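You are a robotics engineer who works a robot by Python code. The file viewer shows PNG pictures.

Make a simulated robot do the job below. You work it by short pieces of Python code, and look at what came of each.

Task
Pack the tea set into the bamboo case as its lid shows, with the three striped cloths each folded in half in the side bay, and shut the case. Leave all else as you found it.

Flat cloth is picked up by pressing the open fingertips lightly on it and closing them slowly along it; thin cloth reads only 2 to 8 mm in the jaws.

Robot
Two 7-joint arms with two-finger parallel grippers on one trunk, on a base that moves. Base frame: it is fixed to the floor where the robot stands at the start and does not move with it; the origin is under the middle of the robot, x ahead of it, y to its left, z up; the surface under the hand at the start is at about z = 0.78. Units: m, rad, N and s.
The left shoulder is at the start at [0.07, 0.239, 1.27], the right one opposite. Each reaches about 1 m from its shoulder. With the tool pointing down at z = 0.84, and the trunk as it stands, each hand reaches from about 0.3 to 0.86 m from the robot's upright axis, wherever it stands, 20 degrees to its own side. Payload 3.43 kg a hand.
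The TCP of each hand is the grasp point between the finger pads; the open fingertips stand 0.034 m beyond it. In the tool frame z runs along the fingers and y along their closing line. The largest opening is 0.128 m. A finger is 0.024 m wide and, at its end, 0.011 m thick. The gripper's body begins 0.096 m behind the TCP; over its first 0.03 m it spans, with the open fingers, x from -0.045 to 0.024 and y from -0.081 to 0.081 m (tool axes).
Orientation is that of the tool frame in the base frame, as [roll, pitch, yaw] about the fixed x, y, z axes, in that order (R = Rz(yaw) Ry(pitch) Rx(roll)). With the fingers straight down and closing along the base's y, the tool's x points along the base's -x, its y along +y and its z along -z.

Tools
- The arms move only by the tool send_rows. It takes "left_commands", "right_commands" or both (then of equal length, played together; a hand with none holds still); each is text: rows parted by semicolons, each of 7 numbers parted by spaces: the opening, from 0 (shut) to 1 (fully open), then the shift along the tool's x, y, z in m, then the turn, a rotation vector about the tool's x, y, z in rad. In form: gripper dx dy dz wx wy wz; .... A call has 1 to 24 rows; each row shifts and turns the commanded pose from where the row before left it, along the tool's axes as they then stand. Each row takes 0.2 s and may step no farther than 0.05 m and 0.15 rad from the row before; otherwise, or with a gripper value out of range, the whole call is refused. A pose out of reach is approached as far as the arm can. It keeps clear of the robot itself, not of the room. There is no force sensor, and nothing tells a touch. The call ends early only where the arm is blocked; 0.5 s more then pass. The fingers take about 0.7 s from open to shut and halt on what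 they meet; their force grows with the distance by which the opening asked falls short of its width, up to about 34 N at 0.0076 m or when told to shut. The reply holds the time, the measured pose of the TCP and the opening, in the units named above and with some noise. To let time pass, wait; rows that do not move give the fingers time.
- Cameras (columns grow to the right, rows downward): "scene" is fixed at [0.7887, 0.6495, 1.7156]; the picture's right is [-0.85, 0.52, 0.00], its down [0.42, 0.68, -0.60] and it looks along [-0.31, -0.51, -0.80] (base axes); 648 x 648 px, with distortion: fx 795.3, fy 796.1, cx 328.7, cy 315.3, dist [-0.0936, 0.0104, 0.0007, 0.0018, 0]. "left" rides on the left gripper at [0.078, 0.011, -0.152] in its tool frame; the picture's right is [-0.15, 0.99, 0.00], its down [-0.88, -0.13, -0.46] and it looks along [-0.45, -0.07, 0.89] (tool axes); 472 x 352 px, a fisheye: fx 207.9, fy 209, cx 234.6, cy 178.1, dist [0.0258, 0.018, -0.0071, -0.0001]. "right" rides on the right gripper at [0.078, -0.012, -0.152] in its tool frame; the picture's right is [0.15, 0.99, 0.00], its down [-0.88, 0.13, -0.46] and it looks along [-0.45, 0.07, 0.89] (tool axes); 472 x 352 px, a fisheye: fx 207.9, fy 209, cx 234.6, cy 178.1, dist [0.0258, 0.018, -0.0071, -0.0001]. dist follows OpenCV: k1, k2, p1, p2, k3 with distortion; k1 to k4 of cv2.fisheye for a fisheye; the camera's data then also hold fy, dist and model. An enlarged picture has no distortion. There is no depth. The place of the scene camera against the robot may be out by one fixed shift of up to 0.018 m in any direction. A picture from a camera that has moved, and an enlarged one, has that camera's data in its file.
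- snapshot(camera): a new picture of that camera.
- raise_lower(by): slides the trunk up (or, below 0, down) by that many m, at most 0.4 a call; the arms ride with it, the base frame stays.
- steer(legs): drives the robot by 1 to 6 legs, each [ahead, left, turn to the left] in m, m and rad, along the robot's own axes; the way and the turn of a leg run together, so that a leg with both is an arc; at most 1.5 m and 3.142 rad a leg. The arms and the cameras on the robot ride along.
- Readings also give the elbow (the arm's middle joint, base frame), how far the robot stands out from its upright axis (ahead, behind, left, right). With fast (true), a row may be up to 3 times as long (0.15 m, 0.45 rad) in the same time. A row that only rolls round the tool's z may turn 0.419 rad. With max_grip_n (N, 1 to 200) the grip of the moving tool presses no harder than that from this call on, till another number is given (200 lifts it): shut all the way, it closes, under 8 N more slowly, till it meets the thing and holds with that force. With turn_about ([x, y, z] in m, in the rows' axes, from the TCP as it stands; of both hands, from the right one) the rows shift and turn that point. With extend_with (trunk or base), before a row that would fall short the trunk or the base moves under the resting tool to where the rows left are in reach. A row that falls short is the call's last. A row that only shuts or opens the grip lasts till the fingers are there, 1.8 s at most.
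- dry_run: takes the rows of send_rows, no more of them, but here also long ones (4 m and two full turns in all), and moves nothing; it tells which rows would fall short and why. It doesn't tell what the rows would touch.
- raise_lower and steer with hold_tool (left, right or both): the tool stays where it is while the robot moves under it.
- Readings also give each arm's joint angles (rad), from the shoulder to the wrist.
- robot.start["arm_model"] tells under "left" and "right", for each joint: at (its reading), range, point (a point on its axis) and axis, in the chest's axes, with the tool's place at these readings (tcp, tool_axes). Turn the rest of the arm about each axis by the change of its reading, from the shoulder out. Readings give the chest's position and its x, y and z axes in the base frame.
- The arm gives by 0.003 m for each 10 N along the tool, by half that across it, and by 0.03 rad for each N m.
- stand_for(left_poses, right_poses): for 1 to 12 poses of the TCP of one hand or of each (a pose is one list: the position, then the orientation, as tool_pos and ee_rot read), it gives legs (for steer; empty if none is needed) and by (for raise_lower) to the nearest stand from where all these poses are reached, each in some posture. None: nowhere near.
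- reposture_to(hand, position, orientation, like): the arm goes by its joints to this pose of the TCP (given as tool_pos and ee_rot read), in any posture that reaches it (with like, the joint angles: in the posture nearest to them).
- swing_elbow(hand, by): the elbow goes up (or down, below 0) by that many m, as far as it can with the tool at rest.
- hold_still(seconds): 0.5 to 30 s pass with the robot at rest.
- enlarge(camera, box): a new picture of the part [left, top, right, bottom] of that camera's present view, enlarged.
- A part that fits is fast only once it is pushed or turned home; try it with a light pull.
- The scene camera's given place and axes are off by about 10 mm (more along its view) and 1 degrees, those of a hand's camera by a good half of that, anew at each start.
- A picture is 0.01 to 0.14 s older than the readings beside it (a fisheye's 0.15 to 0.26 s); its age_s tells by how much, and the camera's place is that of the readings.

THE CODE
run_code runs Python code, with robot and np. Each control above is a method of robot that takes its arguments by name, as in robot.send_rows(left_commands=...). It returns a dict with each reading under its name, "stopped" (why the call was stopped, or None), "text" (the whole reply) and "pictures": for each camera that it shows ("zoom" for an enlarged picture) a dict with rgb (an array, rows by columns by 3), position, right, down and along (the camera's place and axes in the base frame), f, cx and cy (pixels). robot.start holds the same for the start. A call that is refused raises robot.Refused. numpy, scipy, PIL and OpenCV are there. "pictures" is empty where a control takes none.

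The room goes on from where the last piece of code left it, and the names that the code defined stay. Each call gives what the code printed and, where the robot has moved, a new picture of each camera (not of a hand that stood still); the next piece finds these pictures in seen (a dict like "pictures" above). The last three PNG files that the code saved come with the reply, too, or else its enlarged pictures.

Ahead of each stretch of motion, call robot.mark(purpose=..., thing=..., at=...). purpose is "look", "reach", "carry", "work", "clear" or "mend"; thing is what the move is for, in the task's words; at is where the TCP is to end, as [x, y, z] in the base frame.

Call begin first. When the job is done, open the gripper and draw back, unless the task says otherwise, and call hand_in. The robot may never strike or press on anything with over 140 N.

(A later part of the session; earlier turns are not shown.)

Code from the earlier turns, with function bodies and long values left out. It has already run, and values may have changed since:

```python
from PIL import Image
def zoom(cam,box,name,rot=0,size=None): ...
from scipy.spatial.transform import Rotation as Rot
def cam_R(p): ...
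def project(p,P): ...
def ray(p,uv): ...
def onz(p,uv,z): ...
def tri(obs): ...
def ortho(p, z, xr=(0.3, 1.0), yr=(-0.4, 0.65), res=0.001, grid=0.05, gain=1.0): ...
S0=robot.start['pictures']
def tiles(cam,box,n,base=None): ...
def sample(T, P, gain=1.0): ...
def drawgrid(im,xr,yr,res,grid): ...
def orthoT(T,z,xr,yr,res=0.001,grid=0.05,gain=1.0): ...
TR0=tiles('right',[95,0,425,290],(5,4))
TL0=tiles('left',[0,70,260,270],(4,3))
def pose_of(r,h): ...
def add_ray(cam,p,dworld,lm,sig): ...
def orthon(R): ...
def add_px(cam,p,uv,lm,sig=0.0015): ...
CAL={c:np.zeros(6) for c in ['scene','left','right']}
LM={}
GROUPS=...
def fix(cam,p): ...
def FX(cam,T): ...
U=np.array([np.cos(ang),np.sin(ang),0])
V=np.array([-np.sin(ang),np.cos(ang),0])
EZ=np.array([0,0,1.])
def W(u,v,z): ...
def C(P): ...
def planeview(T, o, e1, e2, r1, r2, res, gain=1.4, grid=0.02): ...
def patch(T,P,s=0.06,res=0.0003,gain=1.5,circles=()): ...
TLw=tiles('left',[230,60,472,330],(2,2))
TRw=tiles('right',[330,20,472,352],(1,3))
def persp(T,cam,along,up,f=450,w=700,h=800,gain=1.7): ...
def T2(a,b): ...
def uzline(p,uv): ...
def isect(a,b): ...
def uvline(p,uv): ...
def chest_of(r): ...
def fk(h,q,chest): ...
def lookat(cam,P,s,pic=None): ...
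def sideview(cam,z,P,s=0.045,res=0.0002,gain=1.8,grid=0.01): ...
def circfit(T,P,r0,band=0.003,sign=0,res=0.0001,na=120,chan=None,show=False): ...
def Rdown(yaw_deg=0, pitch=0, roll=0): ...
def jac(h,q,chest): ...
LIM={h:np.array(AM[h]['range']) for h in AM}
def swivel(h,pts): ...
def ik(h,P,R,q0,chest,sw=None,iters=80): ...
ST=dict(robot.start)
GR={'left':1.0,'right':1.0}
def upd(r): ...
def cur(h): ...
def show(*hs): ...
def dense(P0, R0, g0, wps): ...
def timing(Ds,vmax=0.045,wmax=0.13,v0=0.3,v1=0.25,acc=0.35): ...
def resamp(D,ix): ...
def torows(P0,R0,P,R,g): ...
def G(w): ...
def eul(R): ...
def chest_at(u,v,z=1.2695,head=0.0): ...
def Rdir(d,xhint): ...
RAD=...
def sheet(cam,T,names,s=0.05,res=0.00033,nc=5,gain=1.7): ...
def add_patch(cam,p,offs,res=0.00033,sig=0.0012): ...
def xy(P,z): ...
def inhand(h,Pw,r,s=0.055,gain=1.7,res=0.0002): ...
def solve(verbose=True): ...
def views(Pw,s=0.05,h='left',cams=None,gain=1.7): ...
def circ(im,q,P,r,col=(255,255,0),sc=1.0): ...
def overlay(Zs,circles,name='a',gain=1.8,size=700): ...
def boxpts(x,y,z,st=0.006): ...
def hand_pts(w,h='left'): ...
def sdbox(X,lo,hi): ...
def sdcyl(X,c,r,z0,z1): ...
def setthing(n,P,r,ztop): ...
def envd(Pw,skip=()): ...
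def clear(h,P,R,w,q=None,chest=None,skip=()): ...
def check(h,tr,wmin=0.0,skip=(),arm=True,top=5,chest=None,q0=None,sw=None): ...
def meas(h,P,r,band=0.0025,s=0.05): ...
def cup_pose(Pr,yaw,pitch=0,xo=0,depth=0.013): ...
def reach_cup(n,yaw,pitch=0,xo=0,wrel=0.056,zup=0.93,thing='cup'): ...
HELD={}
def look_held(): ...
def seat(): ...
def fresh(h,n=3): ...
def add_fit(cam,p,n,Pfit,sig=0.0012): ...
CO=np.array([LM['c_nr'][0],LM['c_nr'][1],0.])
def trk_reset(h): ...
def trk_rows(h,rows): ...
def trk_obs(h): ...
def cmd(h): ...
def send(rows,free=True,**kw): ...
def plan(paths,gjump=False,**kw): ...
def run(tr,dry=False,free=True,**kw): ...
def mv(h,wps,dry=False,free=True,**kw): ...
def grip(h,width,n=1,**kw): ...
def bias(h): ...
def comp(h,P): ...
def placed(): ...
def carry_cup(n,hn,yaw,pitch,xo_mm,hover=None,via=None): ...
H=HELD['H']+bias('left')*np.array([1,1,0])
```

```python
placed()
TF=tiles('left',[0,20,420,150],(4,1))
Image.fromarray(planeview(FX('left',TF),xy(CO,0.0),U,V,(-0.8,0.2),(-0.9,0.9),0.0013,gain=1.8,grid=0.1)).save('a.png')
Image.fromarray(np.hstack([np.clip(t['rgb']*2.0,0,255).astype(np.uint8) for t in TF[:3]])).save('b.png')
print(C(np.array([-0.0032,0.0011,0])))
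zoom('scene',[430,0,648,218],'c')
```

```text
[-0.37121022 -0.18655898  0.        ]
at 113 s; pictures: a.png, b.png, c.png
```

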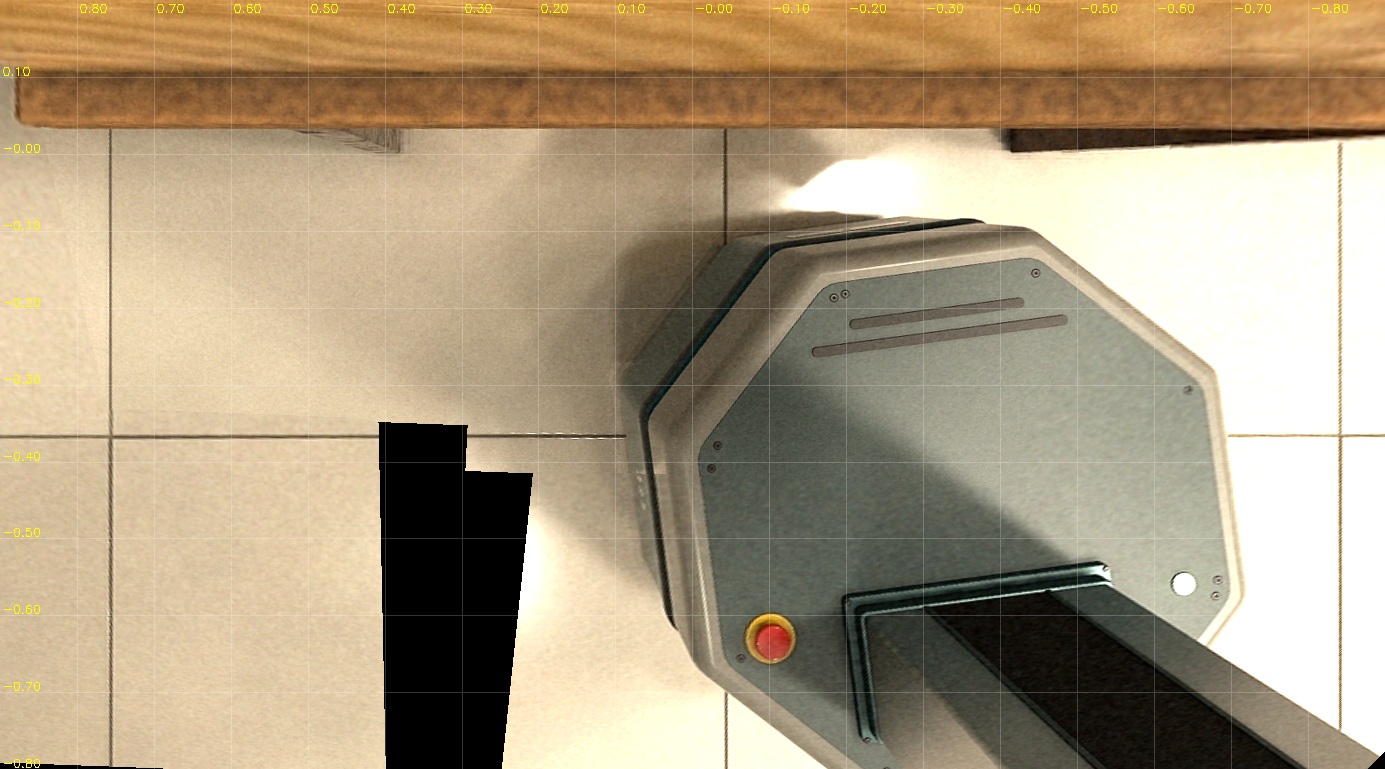

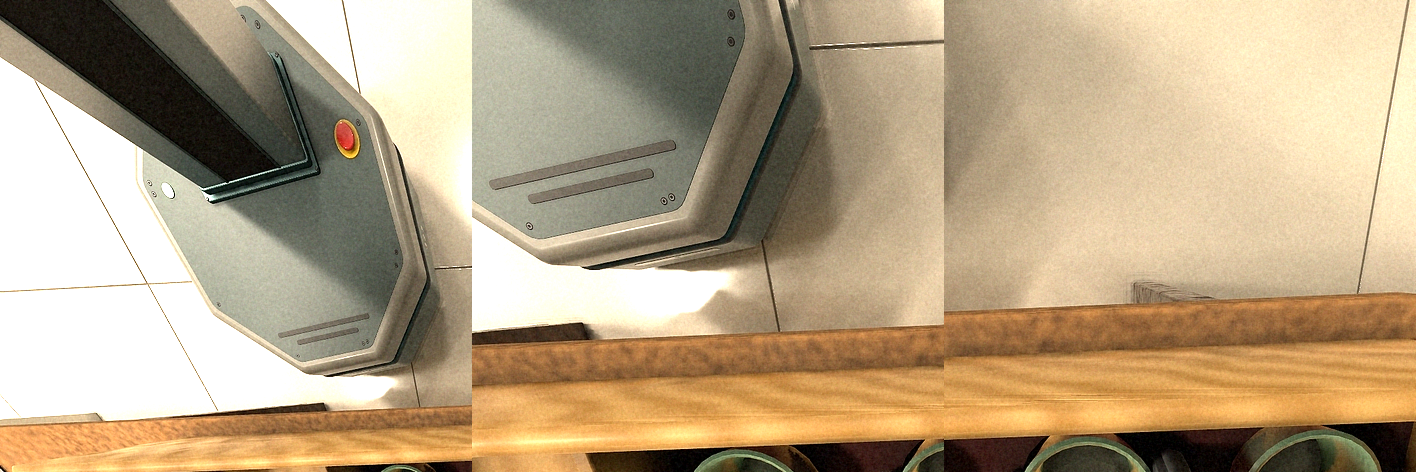

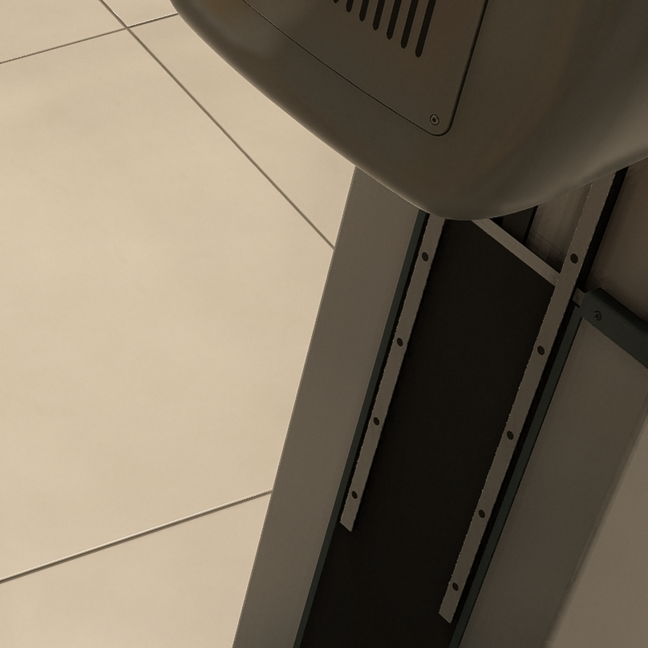

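```python
qL=np.array(ST['left_joint angles']); qRf=np.array([1.67,1.08,-1.48,2.25,1.72,-1.68,1.3])
def ik2(h,P,R,q0,c,sw):
    q=np.array(q0,float)
    for it in range(40):
        p,Rc,pts,J=jac(h,q,c); e=np.r_[P-p,Rot.from_matrix(R@Rc.T).as_rotvec()]
        s,el,w=pts[1],pts[3],pts[5]; n=(w-s)/np.linalg.norm(w-s); d=el-s; d=d-n*(d@n); t=np.cross(n,d)/max(d@d,1e-4)
        g=np.zeros(7); axs=J[3:].T
        for i in range(3): g[i]=np.cross(axs[i],el-pts[i])@t
        g*=(-1 if h=='left' else 1)
        J=np.vstack([J,0.3*g]); e=np.r_[e,0.3*np.radians((sw-swivel(h,pts)+180)%360-180)]
        if np.linalg.norm(e)<2e-4: break
        dq=J.T@np.linalg.solve(J@J.T+1e-4*np.eye(7),e); dq*=min(1,0.4/np.abs(dq).max()); q=np.clip(q+dq,LIM[h][:,0],LIM[h][:,1])
    return q,float(np.linalg.norm(e[:6]))
def knob_pose(Pk,yaw,pitch,depth=0.008):
    R=Rdown(yaw,pitch); return Pk-R@np.array([0,0,0.034-depth]),R
poses=[('left','look',W(0.26,0.54,0.98),Rdown(90,45)),('left','blid',*knob_pose(W(0.40,0.355,0.80),100,45)),('left','cup6',*knob_pose(W(0.52,0.36,0.815),70,45)),
('left','hC',*knob_pose(W(0.116,0.292,0.825),90,40)),('left','red',W(0.452,-0.245,0.812),Rdown(90)),('right','red',W(0.452,-0.425,0.812),Rdown(90)),
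('left','grey',W(0.136,-0.245,0.812),Rdown(90)),('right','grey',W(0.136,-0.425,0.812),Rdown(90)),('left','greyup',W(0.136,-0.245,1.0),Rdown(90)),('right','greyup',W(0.136,-0.425,1.0),Rdown(90)),('right','beige',W(0.457,-0.155,0.812),Rdown(90)),
('left','bay',W(0.247,0.135,0.825),Rdown(0)),('right','bay',W(0.067,0.135,0.825),Rdown(0)),('left','bayup',W(0.247,0.03,1.02),Rdown(0)),('right','bayup',W(0.067,0.03,1.02),Rdown(0))]
def evalstand(u,v,z,head,verbose=True):
    c=chest_at(u,v,z,head); out=[]
    for h,n,P,R in poses:
        q0=np.array([1.2,0.6,-1.6,1.6,-1.8,1.4,-1.0]) if h=='left' else np.array([1.3,0.6,-1.5,1.6,1.5,-1.5,0.0])
        q,e=ik2(h,P,R,q0,c,90); m=np.minimum(q-LIM[h][:,0],LIM[h][:,1]-q)
        d=clear(h,P,R,0.04,q,c,skip=('table',)); k=min(d,key=d.get)
        out.append('%s %s e%.3f m%.2f(J%d) %s %s %.0f'%(h[0],n,e,m.min(),m.argmin()+1,q.round(2),k,d[k]*1000))
    print((u,v,z,head)); print('\n'.join(out))
evalstand(-0.20,-0.06,1.27,-10)
evalstand(-0.22,-0.04,1.15,-12)
```

```text
(-0.2, -0.06, 1.27, -10)
l look e0.000 m0.13(J3) [ 2.35  1.8  -2.44  1.27 -0.94  1.66 -1.87] ('body', 'shelf') 67
l blid e0.000 m0.85(J6) [ 0.24  1.18 -0.52  1.28 -1.04  1.16 -1.64] ('body', 'lid') -4
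l cup6 e0.318 m0.00(J4) [ 0.91  0.65 -1.68  0.03 -0.51  1.94 -2.41] ('fore', 'lid') -51
l hC e0.024 m0.00(J3) [ 2.19  2.21 -2.57  2.13 -1.43  1.21 -1.44] ('tip', 'foam') 9
l red e0.000 m0.37(J2) [ 1.28 -0.04 -1.71  0.95 -1.74  1.3  -0.37] ('fore', 'lid') -26
r red e0.000 m0.70(J6) [ 1.23  0.53 -1.57  1.2   1.35 -1.31 -1.05] ('tip', 'white') 33
l grey e0.000 m0.35(J2) [ 1.25 -0.05 -1.92  1.86 -1.97  1.36  0.62] ('upper', 'lid') -8
r grey e0.000 m0.26(J4) [ 0.79  1.06 -1.36  2.26  0.99 -1.44 -0.55] ('tip', 'white') 33
l greyup e0.000 m0.35(J2) [ 1.52 -0.05 -1.63  2.03 -1.64  1.54  0.68] ('upper', 'lid') 13
r greyup e0.000 m0.05(J4) [ 1.42  1.15 -1.53  2.46  1.47 -1.56 -0.44] ('tip', 'white') 159
r beige e0.000 m0.50(J2) [ 1.27  0.1  -1.7   1.13  1.37 -1.31 -0.67] ('body', 'wall') 75
l bay e0.000 m0.26(J4) [ 0.93  0.99 -1.48  2.26 -2.12  1.45 -1.69] ('finger', 'divider') -3
r bay e0.046 m0.00(J2) [ 1.23 -0.4  -1.98  1.75  1.22 -1.39  2.11] ('finger', 'divider') -3
l bayup e0.000 m0.15(J4) [ 1.53  0.74 -1.58  2.37 -1.61  1.56 -1.34] ('upper', 'lid') 43
r bayup e0.000 m0.17(J2) [ 1.54 -0.24 -1.6   2.2   1.54 -1.56  2.26] ('tip', 'right wall') 118
(-0.22, -0.04, 1.15, -12)
l look e0.000 m0.29(J6) [ 1.6   1.77 -1.6   1.36 -0.8   1.71 -1.72] ('body', 'shelf') 67
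l blid e0.000 m0.83(J6) [ 0.21  1.35 -0.38  1.48 -0.99  1.18 -1.43] ('body', 'lid') -4
l cup6 e0.472 m0.15(J6) [ 1.16  0.85 -0.53  0.31 -1.41  1.85 -2.16] ('wrist', 'post') -48
l hC e0.000 m0.20(J4) [ 1.95  2.12 -2.18  2.32 -1.25  1.22 -1.24] ('tip', 'foam') 9
l red e0.000 m0.40(J2) [ 1.43  0.   -1.63  1.01 -1.65  1.45 -0.34] ('fore', 'lid') -39
r red e0.000 m0.56(J6) [ 1.41  0.51 -1.57  1.19  1.48 -1.45 -1.1 ] ('tip', 'white') 33
l grey e0.000 m0.37(J2) [ 1.42 -0.03 -1.73  1.93 -1.76  1.48  0.62] ('upper', 'lid') -20
r grey e0.000 m0.19(J4) [ 1.2   1.1  -1.47  2.32  1.3  -1.52 -0.56] ('tip', 'white') 33
l greyup e0.000 m0.36(J6) [ 1.69 -0.03 -1.44  1.94 -1.41  1.64  0.62] ('upper', 'lid') 1
r greyup e0.000 m0.18(J4) [ 1.88  1.1  -1.66  2.33  1.8  -1.61 -0.55] ('tip', 'white') 159
r beige e0.000 m0.50(J2) [ 1.43  0.1  -1.63  1.16  1.48 -1.45 -0.71] ('body', 'wall') 75
l bay e0.000 m0.15(J4) [ 1.28  1.03 -1.53  2.37 -1.82  1.53 -1.59] ('finger', 'divider') -3
r bay e0.017 m0.00(J2) [ 1.43 -0.4  -1.75  1.88  1.41 -1.49  2.1 ] ('finger', 'divider') -3
l bayup e0.000 m0.24(J4) [ 1.79  0.73 -1.5   2.27 -1.31  1.63 -1.38] ('upper', 'lid') 34
r bayup e0.000 m0.22(J2) [ 1.73 -0.19 -1.35  2.15  1.81 -1.64  2.15] ('tip', 'right wall') 118
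at 113 s; pictures: none, as the robot has not moved
```

```python
poses=[('left','look',W(0.26,0.54,0.98),Rdown(90,45)),('left','blid',*knob_pose(W(0.40,0.355,0.80),110,50)),('left','blid2',*knob_pose(W(0.42,0.355,0.80),100,50)),('left','cup6',*knob_pose(W(0.52,0.36,0.815),80,50)),
('left','hC',*knob_pose(W(0.116,0.292,0.825),90,45)),('left','hC135',*knob_pose(W(0.116,0.292,0.825),135,45)),('left','hC45',*knob_pose(W(0.116,0.292,0.825),45,45)),('left','hBowl',*knob_pose(W(0.228,0.351,0.86),70,50)),('left','now',W(0.045,0.294,0.95),Rdown(6))]
def evalstand(u,v,z,head,sws=(90,110)):
    c=chest_at(u,v,z,head); out=[]
    for h,n,P,R in poses:
      for sw in sws:
        q0=np.array([1.2,0.6,-1.6,1.6,-1.8,1.4,-1.0]) if h=='left' else np.array([1.3,0.6,-1.5,1.6,-1.5,1.5,-2.0])
        q,e=ik2(h,P,R,q0,c,sw); m=np.minimum(q-LIM[h][:,0],LIM[h][:,1]-q)
        d=clear(h,P,R,0.04,q,c,skip=('table',)); ks=sorted(d,key=d.get)[:2]
        out.append('%s %s sw%d e%.3f m%.2f(J%d) %s %s'%(h[0],n,sw,e,m.min(),m.argmin()+1,q.round(2),' '.join('%s-%s %.0f'%(k[0],k[1],d[k]*1000) for k in ks)))
    print((u,v,z,head)); print('\n'.join(out))
evalstand(-0.25,0.12,1.27,0)
evalstand(-0.25,0.12,1.17,7.4)
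```

```text
(-0.25, 0.12, 1.27, 0)
l look sw90 e0.000 m0.72(J6) [ 0.82  1.32 -0.98  1.64 -0.96  1.28 -1.46] body-shelf 67 body-tray 93
l look sw110 e0.000 m0.48(J6) [ 0.4   1.14 -0.32  1.64 -1.19  1.53 -1.33] body-shelf 67 body-tray 93
l blid sw90 e0.000 m1.07(J4) [ 0.86  0.91 -1.29  1.45 -1.09  0.69 -1.22] body-rags -7 body-lid -4
l blid sw110 e0.000 m1.07(J4) [ 0.59  0.81 -0.8   1.45 -1.41  0.93 -1.11] body-rags -7 body-lid -4
l blid2 sw90 e0.000 m1.11(J6) [ 0.96  0.82 -1.35  1.22 -0.93  0.9  -1.49] body-rags -7 body-lid -4
l blid2 sw110 e0.000 m0.91(J6) [ 0.74  0.74 -0.89  1.22 -1.27  1.1  -1.37] body-rags -7 body-lid -4
l cup6 sw90 e0.279 m0.13(J4) [ 1.14  0.43 -0.9   0.16 -1.24  1.53 -2.  ] wrist-post -23 body-post -23
l cup6 sw110 e0.442 m0.31(J4) [ 0.97  0.49 -1.96  0.35 -0.22  1.46 -1.92] fore-rags -73 wrist-post -23
l hC sw90 e0.000 m0.30(J4) [ 0.35  1.14 -0.96  2.21 -1.66  0.8  -0.87] tip-foam 9 body-left wall 11
l hC sw110 e0.000 m0.30(J4) [ 0.01  0.93 -0.45  2.21 -1.73  1.14 -0.92] tip-foam 9 body-left wall 11
l hC135 sw90 e0.060 m0.00(J5) [-0.03  1.08 -0.86  2.51 -2.86  0.83  0.54] tip-in_hD 8 tip-foam 9
l hC135 sw110 e0.000 m0.01(J4) [-0.33  0.85 -0.41  2.51 -2.66  0.95  0.11] tip-in_hD 8 tip-foam 9
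l hC45 sw90 e0.000 m0.61(J4) [ 0.92  0.93 -1.44  1.91 -1.25  1.25 -1.58] tip-foam 9 body-left wall 10
l hC45 sw110 e0.000 m0.46(J6) [ 0.56  0.83 -0.91  1.91 -1.42  1.55 -1.51] tip-foam 9 body-left wall 10
l hBowl sw90 e0.000 m0.82(J6) [ 0.88  1.03 -1.26  1.68 -1.03  1.19 -1.58] body-lid -4 tip-bowl 6
l hBowl sw110 e0.000 m0.56(J6) [ 0.54  0.9  -0.72  1.68 -1.26  1.45 -1.46] body-lid -4 tip-bowl 6
l now sw90 e0.209 m0.00(J4) [ 1.3   0.74 -1.68  2.51 -1.92  1.63 -1.06] tip-near wall 52 tip-in_hD 88
l now sw110 e0.204 m0.00(J4) [ 0.92  0.7  -1.24  2.51 -1.9   1.95 -1.17] tip-near wall 52 tip-in_hD 88
(-0.25, 0.12, 1.17, 7.4)
l look sw90 e0.000 m0.66(J6) [ 1.48  1.19 -1.51  1.61 -0.84  1.35 -1.38] body-shelf 67 body-tray 93
l look sw110 e0.000 m0.43(J6) [ 0.98  1.1  -0.79  1.61 -1.07  1.57 -1.22] body-shelf 67 body-tray 93
l blid sw90 e0.000 m1.00(J4) [ 1.16  0.83 -1.48  1.52 -1.08  0.74 -1.05] body-rags -7 body-lid -4
l blid sw110 e0.000 m1.00(J4) [ 0.87  0.76 -0.99  1.52 -1.39  0.99 -0.94] body-rags -7 body-lid -4
l blid2 sw90 e0.000 m1.06(J6) [ 1.21  0.72 -1.5   1.28 -0.91  0.95 -1.34] body-rags -7 body-lid -4
l blid2 sw110 e0.000 m0.85(J6) [ 0.98  0.67 -1.05  1.28 -1.24  1.15 -1.21] body-rags -7 body-lid -4
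l cup6 sw90 e0.294 m0.08(J4) [ 1.38  0.31 -1.31  0.12 -1.01  1.57 -1.93] fore-shelf -32 wrist-post -23
l cup6 sw110 e0.363 m0.22(J6) [ 1.07  0.31 -0.26  0.46 -1.78  1.79 -1.73] wrist-post -23 body-post -23
l hC sw90 e0.000 m0.20(J4) [ 0.96  1.11 -1.38  2.31 -1.52  0.83 -0.71] tip-foam 9 body-left wall 11
l hC sw110 e0.000 m0.20(J4) [ 0.48  0.97 -0.75  2.31 -1.59  1.17 -0.71] tip-foam 9 body-left wall 11
l hC135 sw90 e0.187 m0.00(J4) [ 0.64  1.11 -1.28  2.51 -2.7   1.    0.68] tip-in_hD 8 tip-foam 9
l hC135 sw110 e0.184 m0.00(J4) [ 0.17  0.95 -0.69  2.51 -2.51  1.18  0.35] tip-in_hD 8 tip-foam 9
l hC45 sw90 e0.000 m0.55(J4) [ 1.23  0.82 -1.57  1.96 -1.09  1.3  -1.49] tip-foam 9 body-left wall 10
l hC45 sw110 e0.000 m0.42(J6) [ 0.88  0.76 -1.08  1.96 -1.25  1.59 -1.37] tip-foam 9 body-left wall 10
l hBowl sw90 e0.000 m0.77(J6) [ 1.24  0.93 -1.48  1.72 -0.91  1.23 -1.47] body-lid -4 tip-bowl 6
l hBowl sw110 e0.000 m0.52(J6) [ 0.89  0.85 -0.95  1.72 -1.14  1.48 -1.32] body-lid -4 tip-bowl 6
l now sw90 e0.148 m0.00(J4) [ 1.6   0.59 -1.54  2.51 -1.51  1.56 -1.1 ] tip-near wall 52 tip-in_hD 88
l now sw110 e0.145 m0.00(J4) [ 1.27  0.52 -1.17  2.51 -1.48  1.91 -1.07] tip-near wall 52 tip-in_hD 88
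at 113 s; pictures: none, as the robot has not moved
```

```python
p,R=cmd('left'); GR0=GR['left']; GR['left']=G(0.057)
Rl=Rdown(85,45); Pl=W(0.17,0.23,0.98)
tr=plan({'left':[(xy(p,0.92),R,G(0.057),0.025),(Pl,Rl,G(0.066))]},vmax=0.045,wmax=0.14)
GR['left']=GR0
d=check('left',tr); t=run(tr,dry=True)
D=0.13*U+0.30*V
# the ride, checked as a path of the hand with the arm rigid
qe,_=ik2('left',Pl,Rl,ST['left_joint angles'],chest_of(ST),90); best={}
for s in np.linspace(0,1,16):
    c=chest_of(ST); c=(c[0]+s*D,c[1])
    for k,v in clear('left',Pl+s*D,Rl,0.066,qe,c).items(): best[k]=min(best.get(k,9),v)
print(qe.round(2),sorted([(round(v*1000),k) for k,v in best.items()])[:5],D)
```

```text
left 16 rows; ik err 0.000; tip-in_hD 3.6 mm @0; tip-in_hF 14.7 mm @0; tip-in_hB 16.2 mm @0; finger-near wall 20.7 mm @0; tip-near wall 20.9 mm @0
dry 16 rows: every row is in reach
[ 1.25  1.04 -1.4   1.4  -0.92  1.38 -1.57] [(16, ('body', 'shelf')), (22, ('tip', 'lid')), (24, ('body', 'lid')), (32, ('finger', 'lid')), (46, ('fore', 'shelf'))] [0.167515   0.28078234 0.        ]
at 113 s; pictures: scene
```

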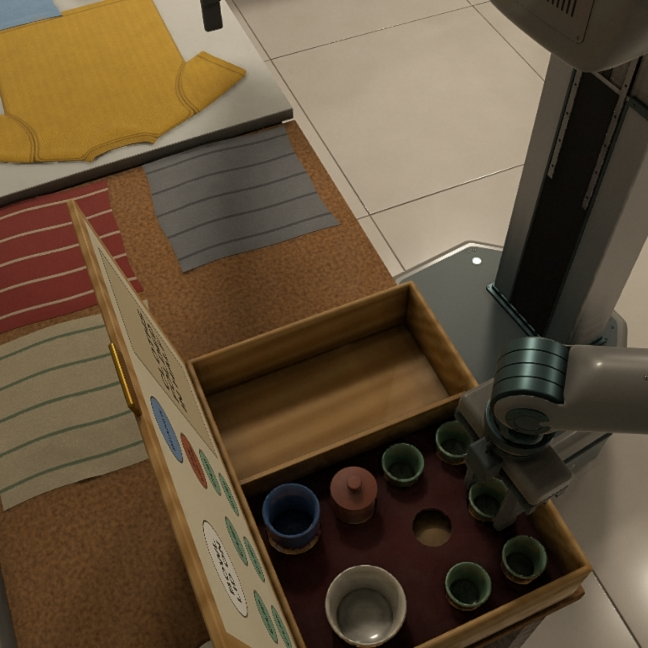

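```python
robot.mark(purpose='clear',thing='cup',at=xy(p,0.92).tolist()); grip('left',0.057)
Pl=W(0.15,0.24,0.98)
tr=plan({'left':[(xy(p,0.92),R,G(0.057),0.025),(Pl,Rl,G(0.066))]},vmax=0.045,wmax=0.14)
robot.mark(purpose='reach',thing='bowl lid and sixth cup behind the case lid',at=(Pl+D).tolist())
run(tr); show('left')
r=upd(robot.steer(legs=[[float(D[0]),float(D[1]),0.0]])); print(r['text']); trk_reset('left'); trk_reset('right'); show()
```

```text
left uvz [0.1506 0.2406 0.9795] yaw 84.8 p 45.1 r 0.1 open 0.0663 q [1.276, 1.114, -1.456, 1.48, -0.888, 1.347, -1.583] elbow [-0.17  0.45  1.21] sw 87
t 118.4 chest [0.0045, 0.0005, 1.2662] base [-0.0032, 0.0011, 0.0]
time: 121.3
left_tool_pos: [0.735, 0.6395, 0.9797]
left_ee_rot: [-3.14, -0.785, -1.789]
left_opening: 0.0663
left_joint angles: [1.274, 1.114, -1.456, 1.48, -0.888, 1.347, -1.583]
left_elbow: [0.4459, 0.891, 1.207]
right_tool_pos: [0.629, -0.0251, 1.1007]
right_ee_rot: [3.14, 0.002, 3.019]
right_opening: 0.1279
right_joint angles: [1.677, 1.082, -1.475, 2.244, -1.415, 1.686, -1.845]
right_elbow: [0.466, -0.321, 1.294]
trunk travel left (down, up): [-0.747, 0.193]
robot x, y, heading: [0.1665, 0.2823, 0.004]
stands out: [0.66, 0.3, 0.68, 0.67]
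chest position: [0.1712, 0.281, 1.2662]
chest axes: [[1.0, 0.002, -0.0033], [-0.002, 1.0, -0.0001], [0.0033, 0.0001, 1.0]]
left uvz [0.2787 0.5415 0.9797] yaw 84.9 p 45.0 r 0.1 open 0.0663 q [1.274, 1.114, -1.456, 1.48, -0.888, 1.347, -1.583] elbow [-0.04  0.75  1.21] sw 87
right uvz [ 0.2591 -0.1312  1.1007] yaw 0.4 p -0.1 r -0.1 open 0.1279 q [1.677, 1.082, -1.475, 2.244, -1.415, 1.686, -1.845] elbow [ 0.14 -0.45  1.29] sw 94
t 121.3 chest [0.1712, 0.281, 1.2662] base [0.1665, 0.2823, 0.004]
at 121 s; pictures: scene, right, left
```

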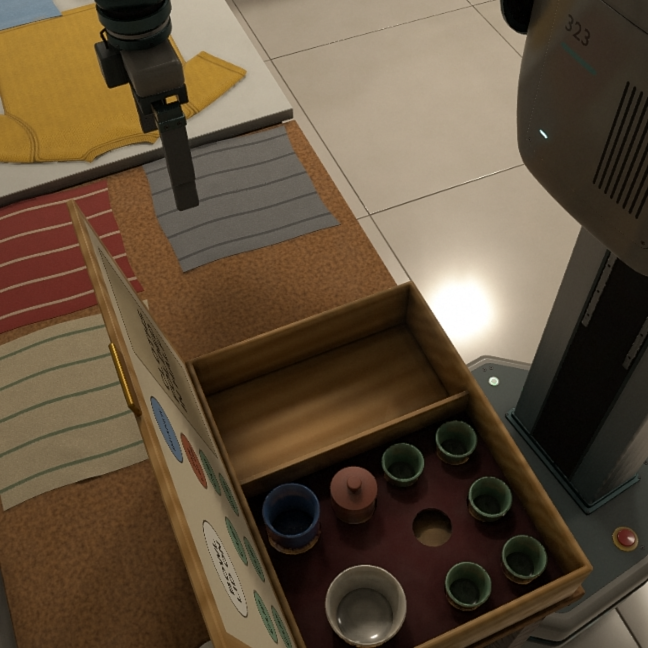

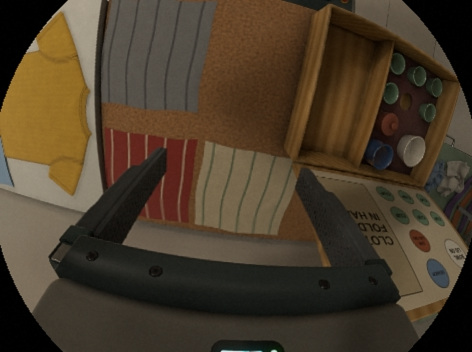

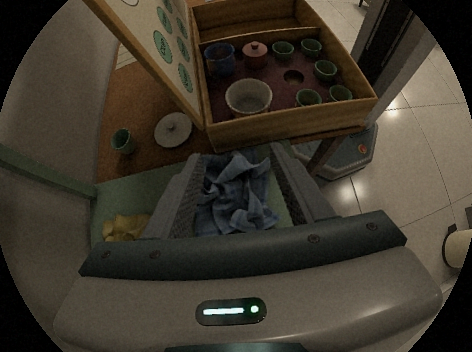

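```python
TL3=tiles('left',[0,0,400,260],(6,4)); F3=FX('left',TL3)
print('hC',(lambda f:((C(f[0])-C(LM['hC']))*1000,f[1:]))(circfit(F3,LM['hC'],0.0234,band=0.005)))
Image.fromarray(planeview(F3,xy(CO,0.7765),U,V,(0.1,0.7),(0.1,0.8),0.0006,gain=2.0,grid=0.05)).save('a.png')
z=zoom('left',[95,95,205,175],'b',size=900)
im=np.clip(persp(TL3,'left',-V*0.7+U*0.7-EZ*0.35,EZ,f=380,w=900,h=900,gain=2.2)['rgb'],0,255); Image.fromarray(im).save('c.png')
Image.fromarray(np.clip(z['rgb']*2.0,0,255).astype(np.uint8)).resize((900,900),Image.LANCZOS).save('b.png')
```

```text
hC (array([-1.38671627, -5.5162559 ,  0.        ]), (np.float64(0.023578311263066046), 0.9583333333333334))
at 121 s; pictures: a.png, c.png, b.png
```

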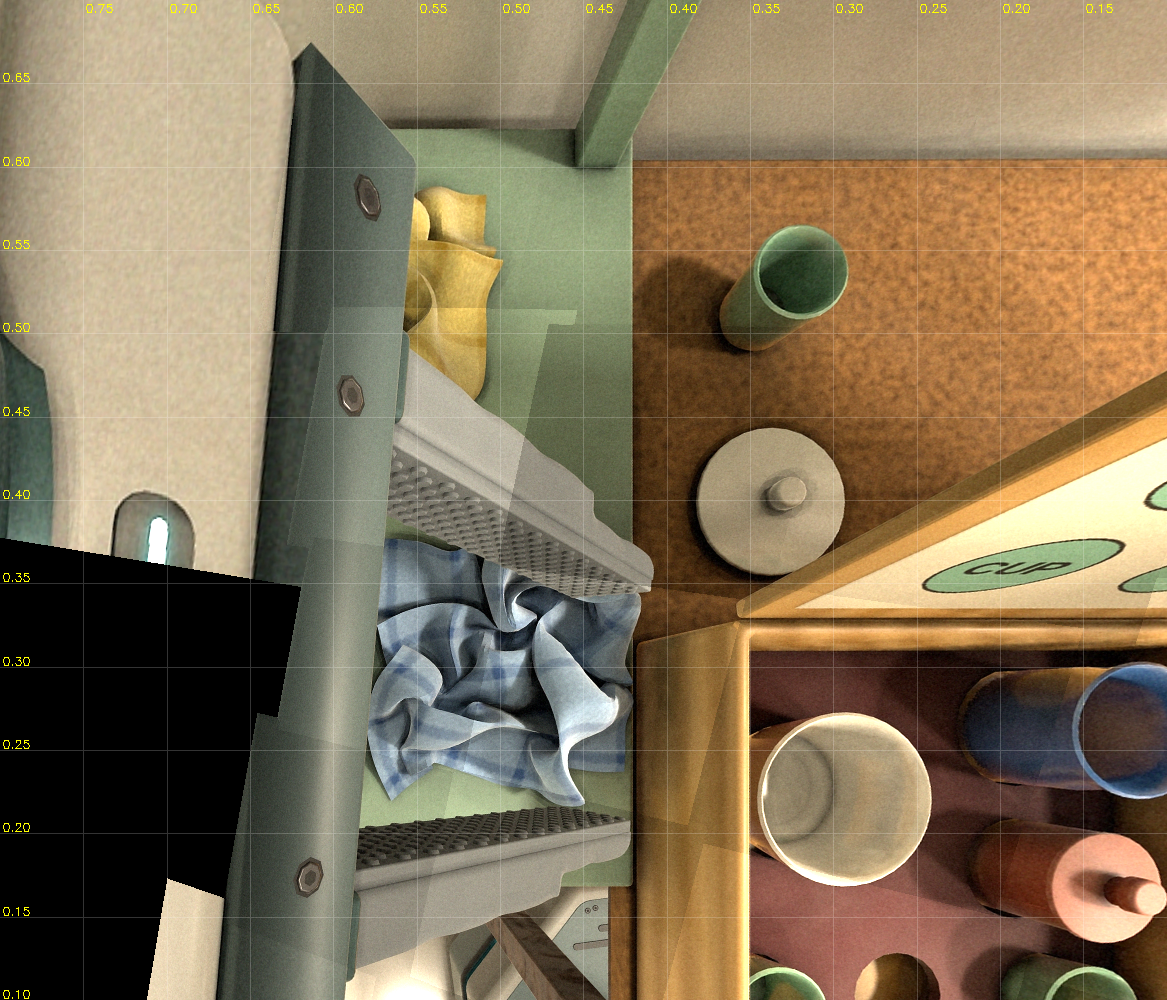

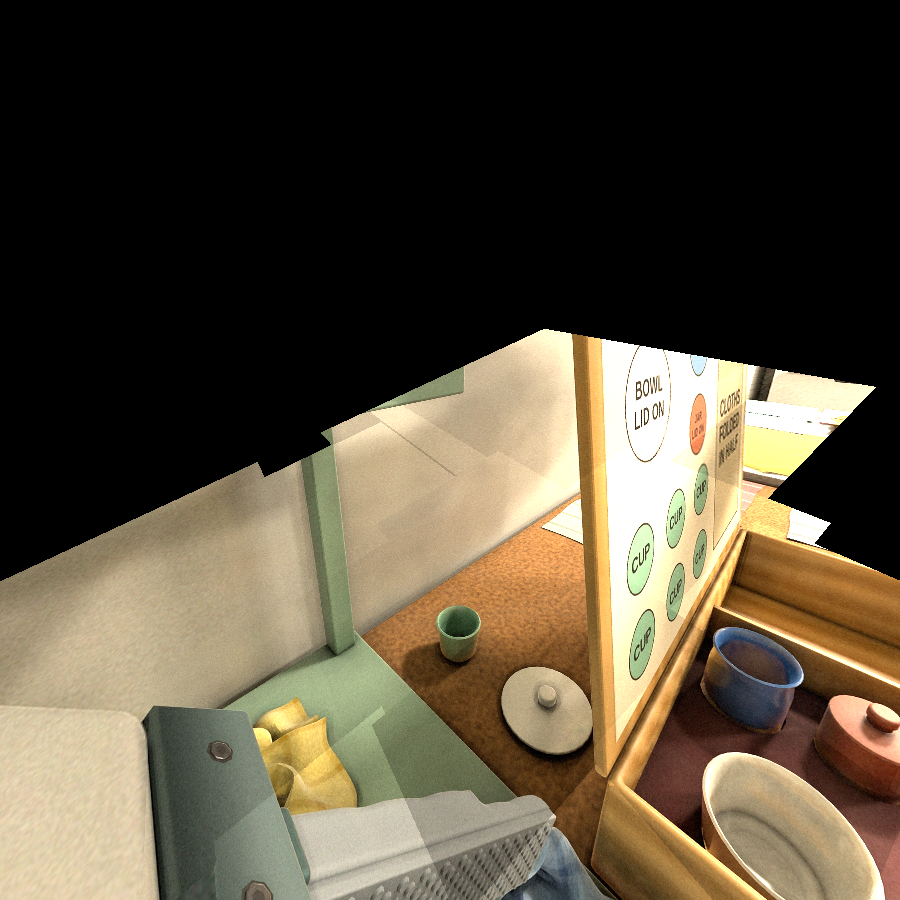

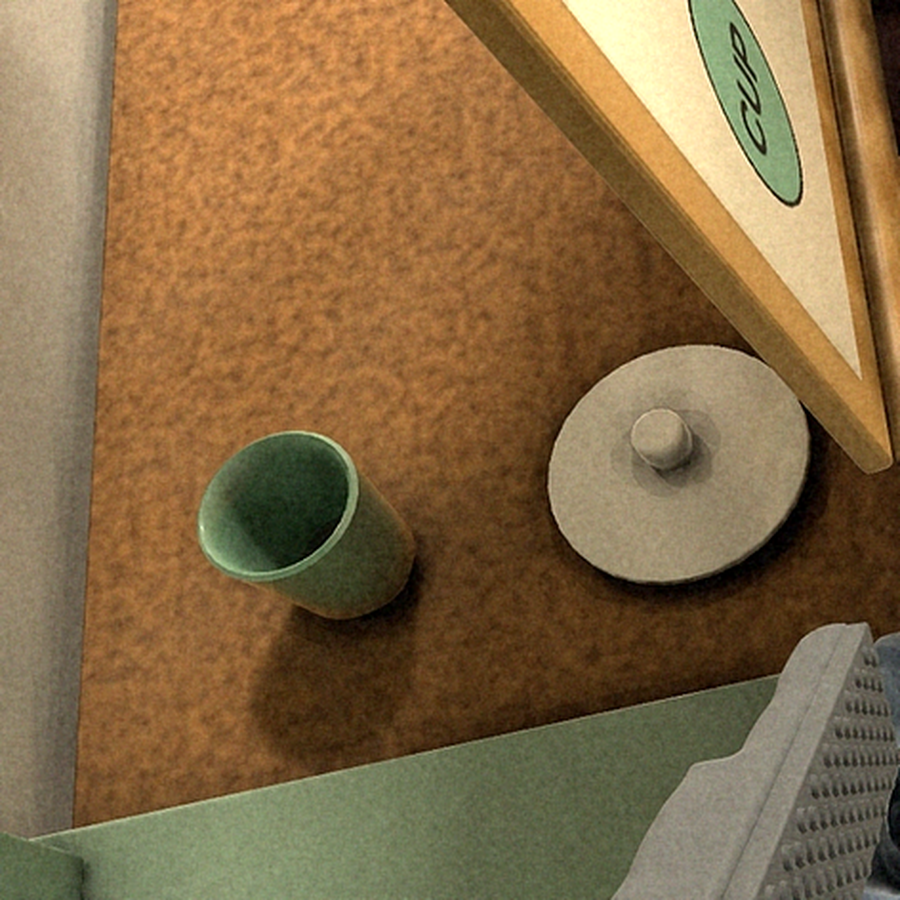

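```python
TR3=tiles('right',[90,0,472,260],(5,3))
LM['in_beaker']=xy(LM['hBeak'],0.8571); RAD['in_beaker']=0.032; LM['in_bowl']=xy(LM['hBowl'],0.8407); RAD['in_bowl']=0.0427; LM['in_knob']=xy(LM['hJar']+np.array([0.0003,-0.0013,0]),0.858); RAD['in_knob']=0.008
FS=FX('scene',tiles('scene',[240,400,560,648],(2,2)))
for n in ('hA','hB','hD','hE','hF'): LM['in_'+n]=xy(LM[n],0.8277); RAD['in_'+n]=0.025
for n in ['in_beaker','in_bowl','in_hA','in_hB','in_hD','in_hE','in_hF']:
    f=circfit(FS,LM[n],RAD[n]-0.0005,band=0.002); print(n,((C(f[0])-C(LM[n]))*1000).round(1),round(f[1],4),f[2]); LM[n]=f[0]
Image.fromarray(sheet('right',TR3,['c_nr','c_fr','g_fl','g_fr','r_nr','b_nr','b_fl','in_beaker','in_bowl','in_hD'])).save('a.png')
Image.fromarray(sheet('left',TL3,['hC','in_beaker','in_bowl','in_knob','in_hA','in_hB','in_hD','in_hE','in_hF','c_nr'])).save('b.png')
Image.fromarray(sheet('scene',tiles('scene',[240,400,560,648],(2,2)),['hC','in_beaker','in_bowl','in_knob','in_hA','in_hB','in_hD','in_hE','in_hF'])).save('c.png')
```

```text
in_beaker [ 0.3 -0.2  0. ] 0.032 1.0
in_bowl [ 1.4 -1.3  0. ] 0.0422 0.725
in_hA [0.2 0.8 0. ] 0.025 0.9916666666666667
in_hB [ 0.6 -1.   0. ] 0.0244 0.6833333333333333
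in_hD [-1.1  1.6  0. ] 0.0245 0.6333333333333333
in_hE [-0.1  1.   0. ] 0.025 1.0
in_hF [-1.  -0.6  0. ] 0.025 1.0
at 121 s; pictures: a.png, b.png, c.png
```

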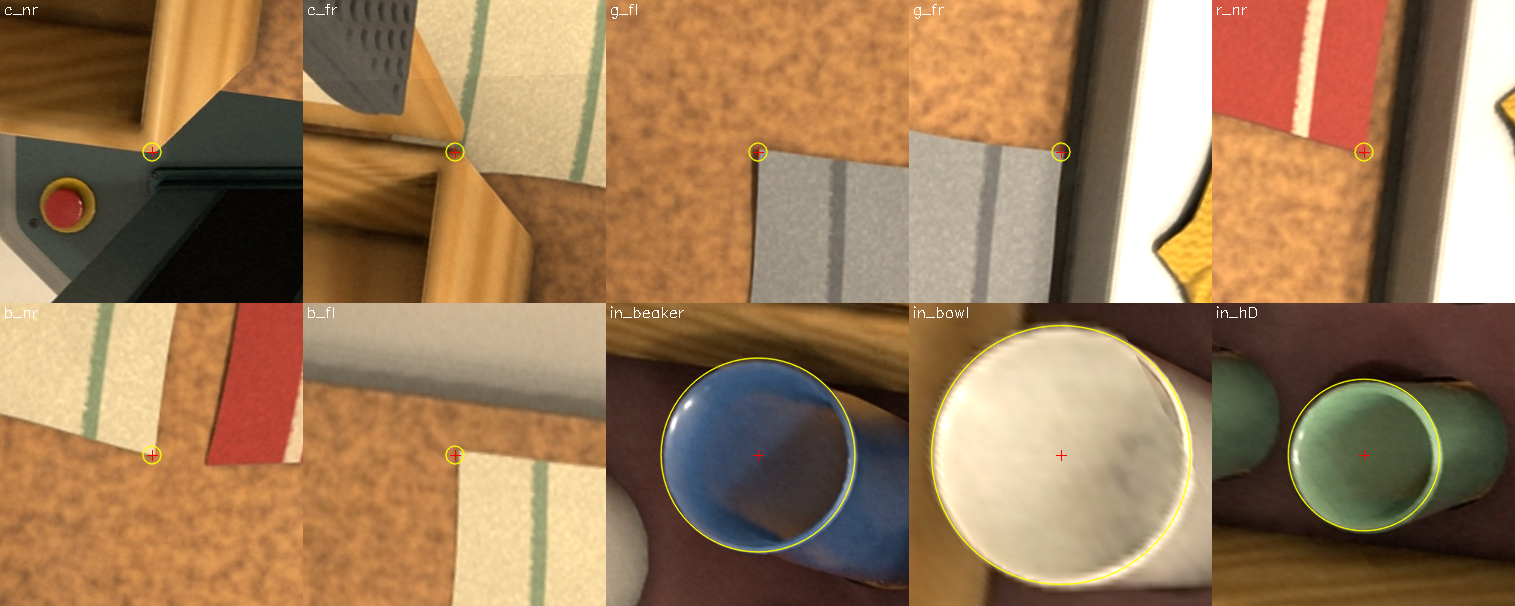

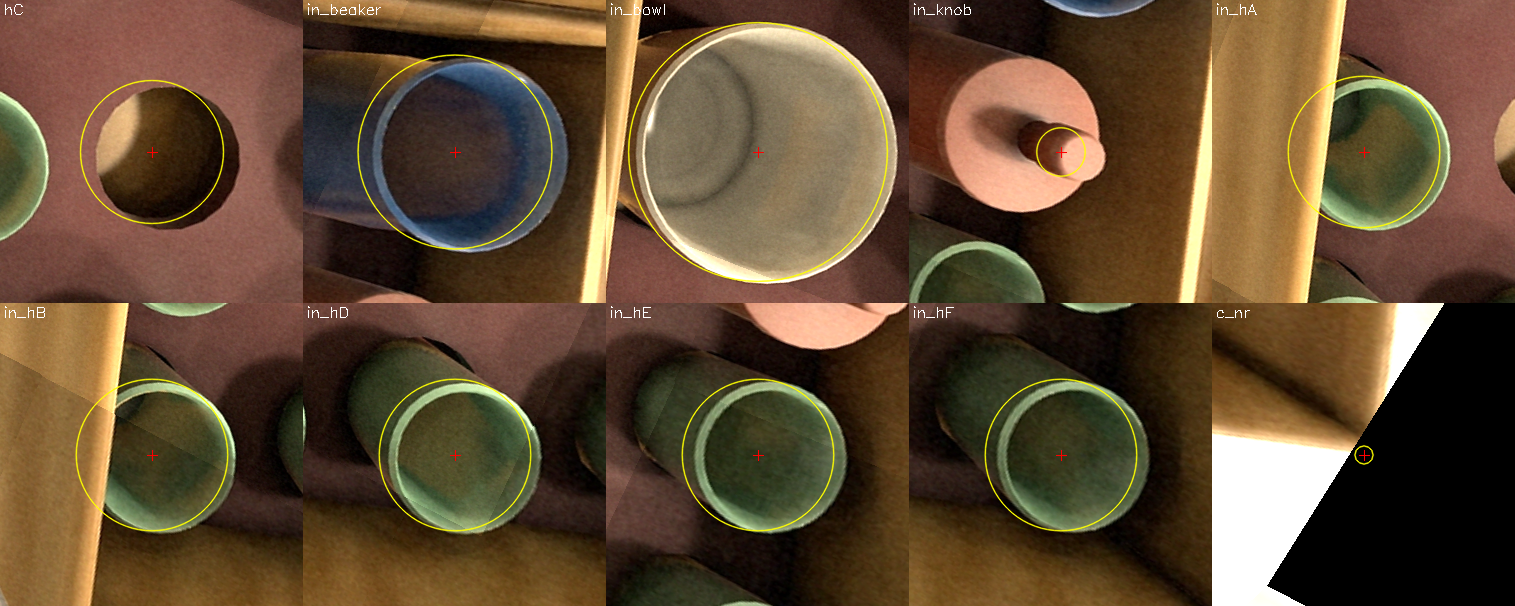

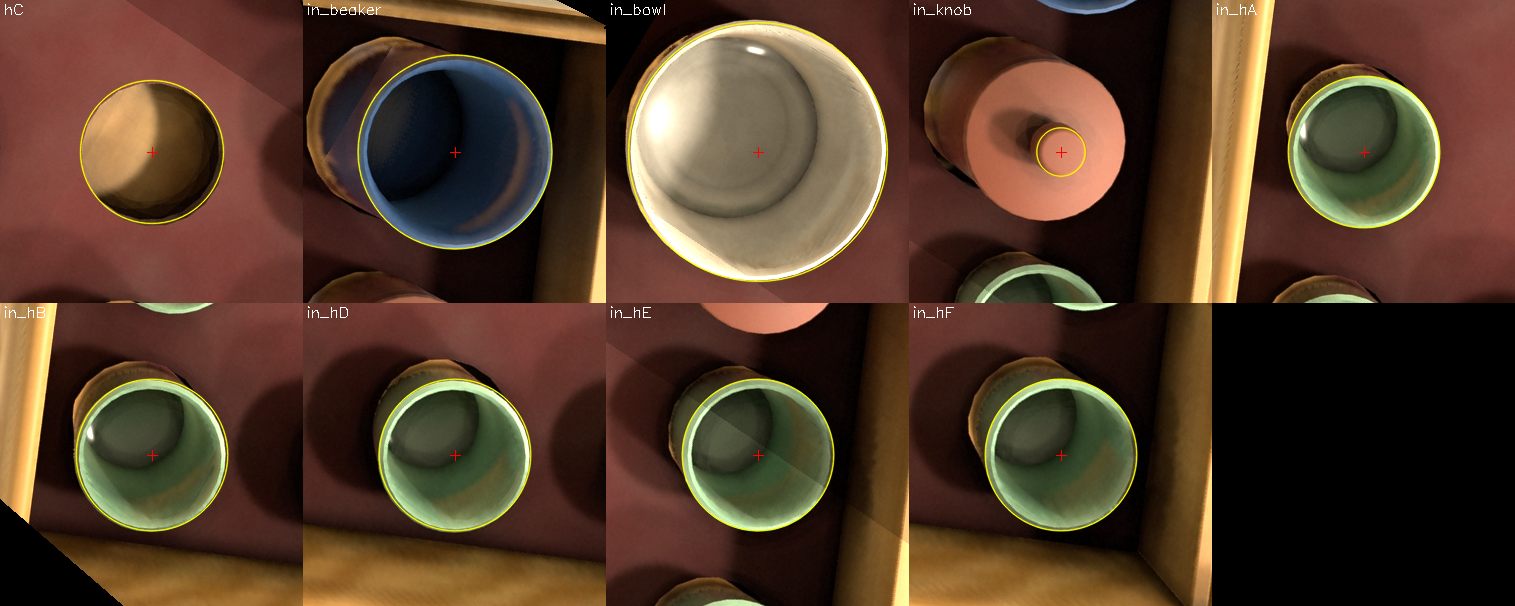

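```python
GROUPS['incups']=['in_hA','in_hB','in_hD','in_hE','in_hF']
for n in ['in_beaker','in_bowl','in_hA','in_hB','in_hD','in_hE','in_hF']: add_fit('scene',S0['scene'],n,LM[n].copy(),0.0005)
add_patch('left',TL3[0],{'hC':(16,5.5),'in_beaker':(15,3),'in_bowl':(9,2),'in_hA':(10,3),'in_hB':(8.5,2),'in_hD':(9,2.5),'in_hE':(12.5,1.5),'in_hF':(12,2.5)},sig=0.001)
add_patch('right',TR3[0],{'c_nr':(1,-1),'c_fr':(-1,-1),'g_fl':(1,-3),'g_fr':(0,-1),'r_nr':(3,0),'b_nr':(4,0),'b_fl':(4,-4),'in_beaker':(0,0),'in_bowl':(1,1),'in_hD':(1,1)},sig=0.0012)
solve(verbose=False)
for c in CAL: print(c,np.round(CAL[c][:3]*1000,1),np.round(np.degrees(CAL[c][3:]),2))
CO=np.array([LM['c_nr'][0],LM['c_nr'][1],0.]); print({n:C(LM[n]).round(4).tolist() for n in ('c_nr','c_fr','hC','in_bowl','in_hA','cup1','g_fl','hA')})
F3=FX('left',TL3)
for n,r in (('hC',0.0234),('in_bowl',0.0425),('in_hE',0.025)):
    f=circfit(F3,LM[n],r,band=0.003); print(n,((C(f[0])-C(LM[n]))*1000).round(1),f[1:])
zr=LM['cup1'][2]; cam=F3[0]['position']
def reproj(P,z): return cam+(P-cam)*(z-cam[2])/(P[2]-cam[2])
f=circfit(F3,reproj(W(0.537,0.319,0.7765),zr),0.025,band=0.004); print('cup6',C(f[0]),f[1:]); LM['cup6']=f[0]; RAD['cup6']=0.025
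f=circfit(F3,reproj(W(0.399,0.338,0.7765),0.783),0.044,band=0.004); print('blid',C(f[0]),f[1:]); LM['blid']=f[0]; RAD['blid']=f[1]
z=fix('left',lookat('left',LM['blid']+0.008*EZ,0.055))
a=planeview([z],xy(LM['blid'],0),EZ,np.cross(EZ,(lambda d:d/np.linalg.norm(d))(xy(LM['blid']-cam,0))),(0.72,0.85),(-0.05,0.05),0.00016,gain=2.2,grid=0.005)
b=patch(F3,LM['cup6'],s=0.065,res=0.00016,gain=2.0,circles=(0.025,))
Image.fromarray(np.hstack([a[:810],b[:810]])).save('a.png')
print('cam',C(cam))
```

```text
scene [-24.1  17.   12.8] [-1.06 -0.61 -0.13]
left [-2.7  2.3 -0.1] [-0.19  0.35 -0.12]
right [ 0.1 -6.2  6. ] [ 0.15  0.45 -0.25]
{'c_nr': [0.0, 0.0, 0.8695], 'c_fr': [0.3128, 0.001, 0.8693], 'hC': [0.1171, 0.2917, 0.805], 'in_bowl': [0.2298, 0.3492, 0.8409], 'in_hA': [0.1169, 0.3722, 0.8277], 'cup1': [0.0896, -0.1526, 0.8201], 'g_fl': [0.2641, -0.2111, 0.779], 'hA': [0.1171, 0.3717, 0.8047]}
hC [-0.9 -2.8  0. ] (np.float64(0.023426596602906097), 0.9666666666666667)
in_bowl [ 0.3 -1.5  0. ] (np.float64(0.042986087071389824), 1.0)
in_hE [-0.3 -2.5  0. ] (np.float64(0.02496041012331763), 1.0)
cup6 [0.50672963 0.35210878 0.82010179] (np.float64(0.023369106962021147), 0.9166666666666666)
blid [0.39715965 0.34269769 0.783     ] (np.float64(0.043262660737181775), 0.7166666666666667)
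cam [0.27453311 0.59675129 1.14199275]
at 121 s; pictures: a.png
```

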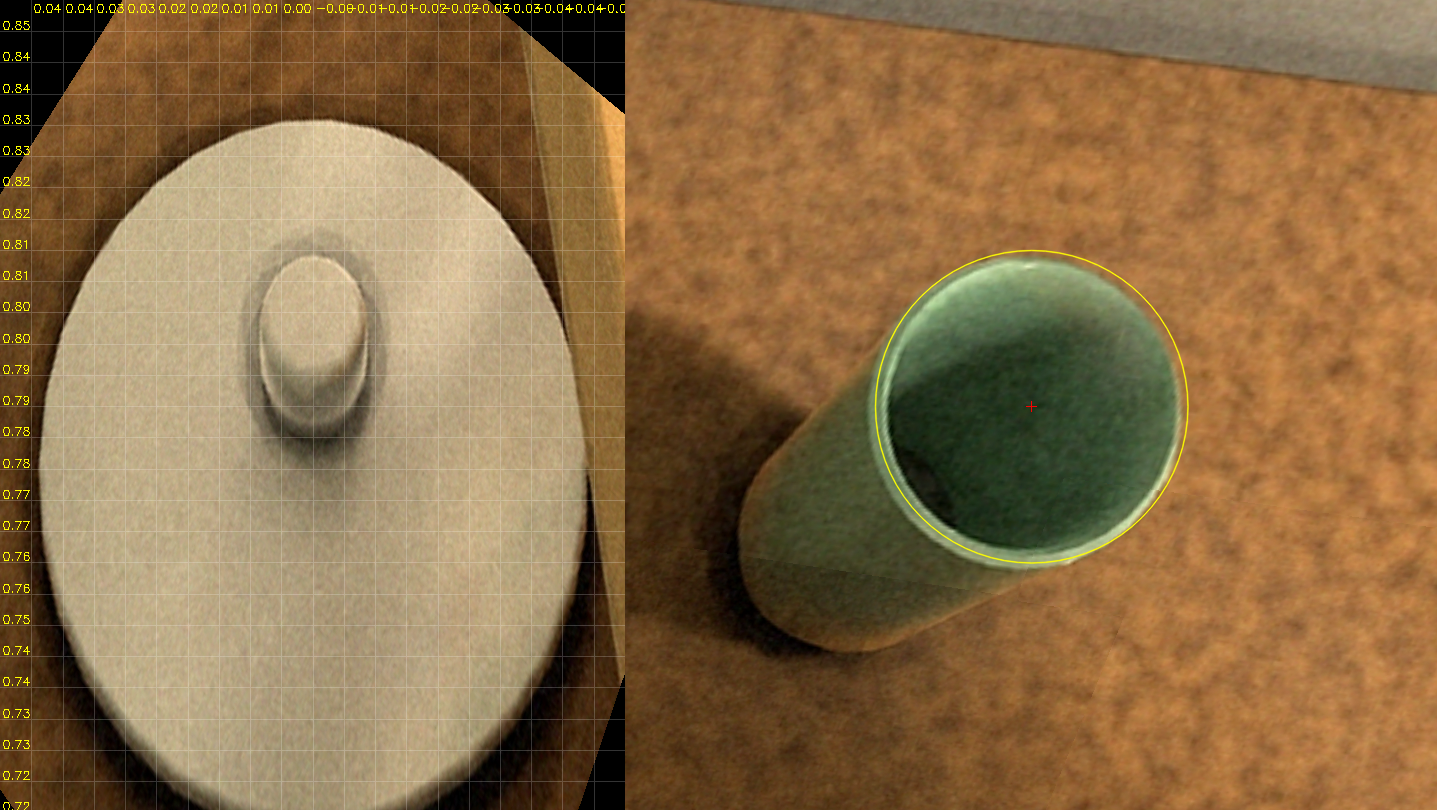

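```python
PP=persp(TL3,'left',-V*0.7+U*0.7-EZ*0.35,EZ,f=380,w=900,h=900,gain=2.2)
def onv(p,uv,v):
    d=ray(p,uv); o=np.asarray(p['position']); t=(v-(o-CO)@V)/(d@V); return C(o+t*d)
print('desk edge v at z .794',C(onz(PP,(430,712),0.794)),'post foot',C(onz(PP,(337,656),0.794)),C(onz(PP,(354,644),0.794)))
for v in (0.425,0.435): print('shelf corner low',onv(PP,(464,393),v),'top',onv(PP,(464,370),v),'edge back',onv(PP,(372,411),v))
z=robot.enlarge(camera='left',box=[30,10,120,100])['pictures']['zoom']
Image.fromarray(np.clip(z['rgb']*2.0,0,255).astype(np.uint8)).save('a.png')
s=robot.snapshot(camera='left')['pictures']['left']; Image.fromarray(np.clip(s['rgb']*2.2,0,255).astype(np.uint8)).resize((1416,1056),Image.LANCZOS).save('b.png')
# rags: heights from two views
TRr=tiles('right',[400,130,472,230],(1,1))
a=planeview(F3,xy(CO,0.83),U,V,(0.15,0.65),(0.4,0.8),0.001,gain=2.0); b=planeview(FX('left',TL0+TLw),xy(CO,0.83),U,V,(0.15,0.65),(0.4,0.8),0.001,gain=2.0); c=planeview(FX('right',TR0+TRw),xy(CO,0.83),U,V,(0.15,0.65),(0.4,0.8),0.001,gain=2.0)
Image.fromarray(np.hstack([a,b,c])).save('c.png')
```

```text
desk edge v at z .794 [0.46611167 0.43151252 0.794     ] post foot [0.58326389 0.46132658 0.794     ] [0.58421361 0.43968511 0.794     ]
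shelf corner low [0.43399348 0.425      1.09672103] top [0.43422969 0.425      1.11079384] edge back [0.53764538 0.425      1.06753722]
shelf corner low [0.42470911 0.435      1.09935692] top [0.42493156 0.435      1.11261035] edge back [0.52232601 0.435      1.0718723 ]
at 121 s; pictures: a.png, b.png, c.png
```

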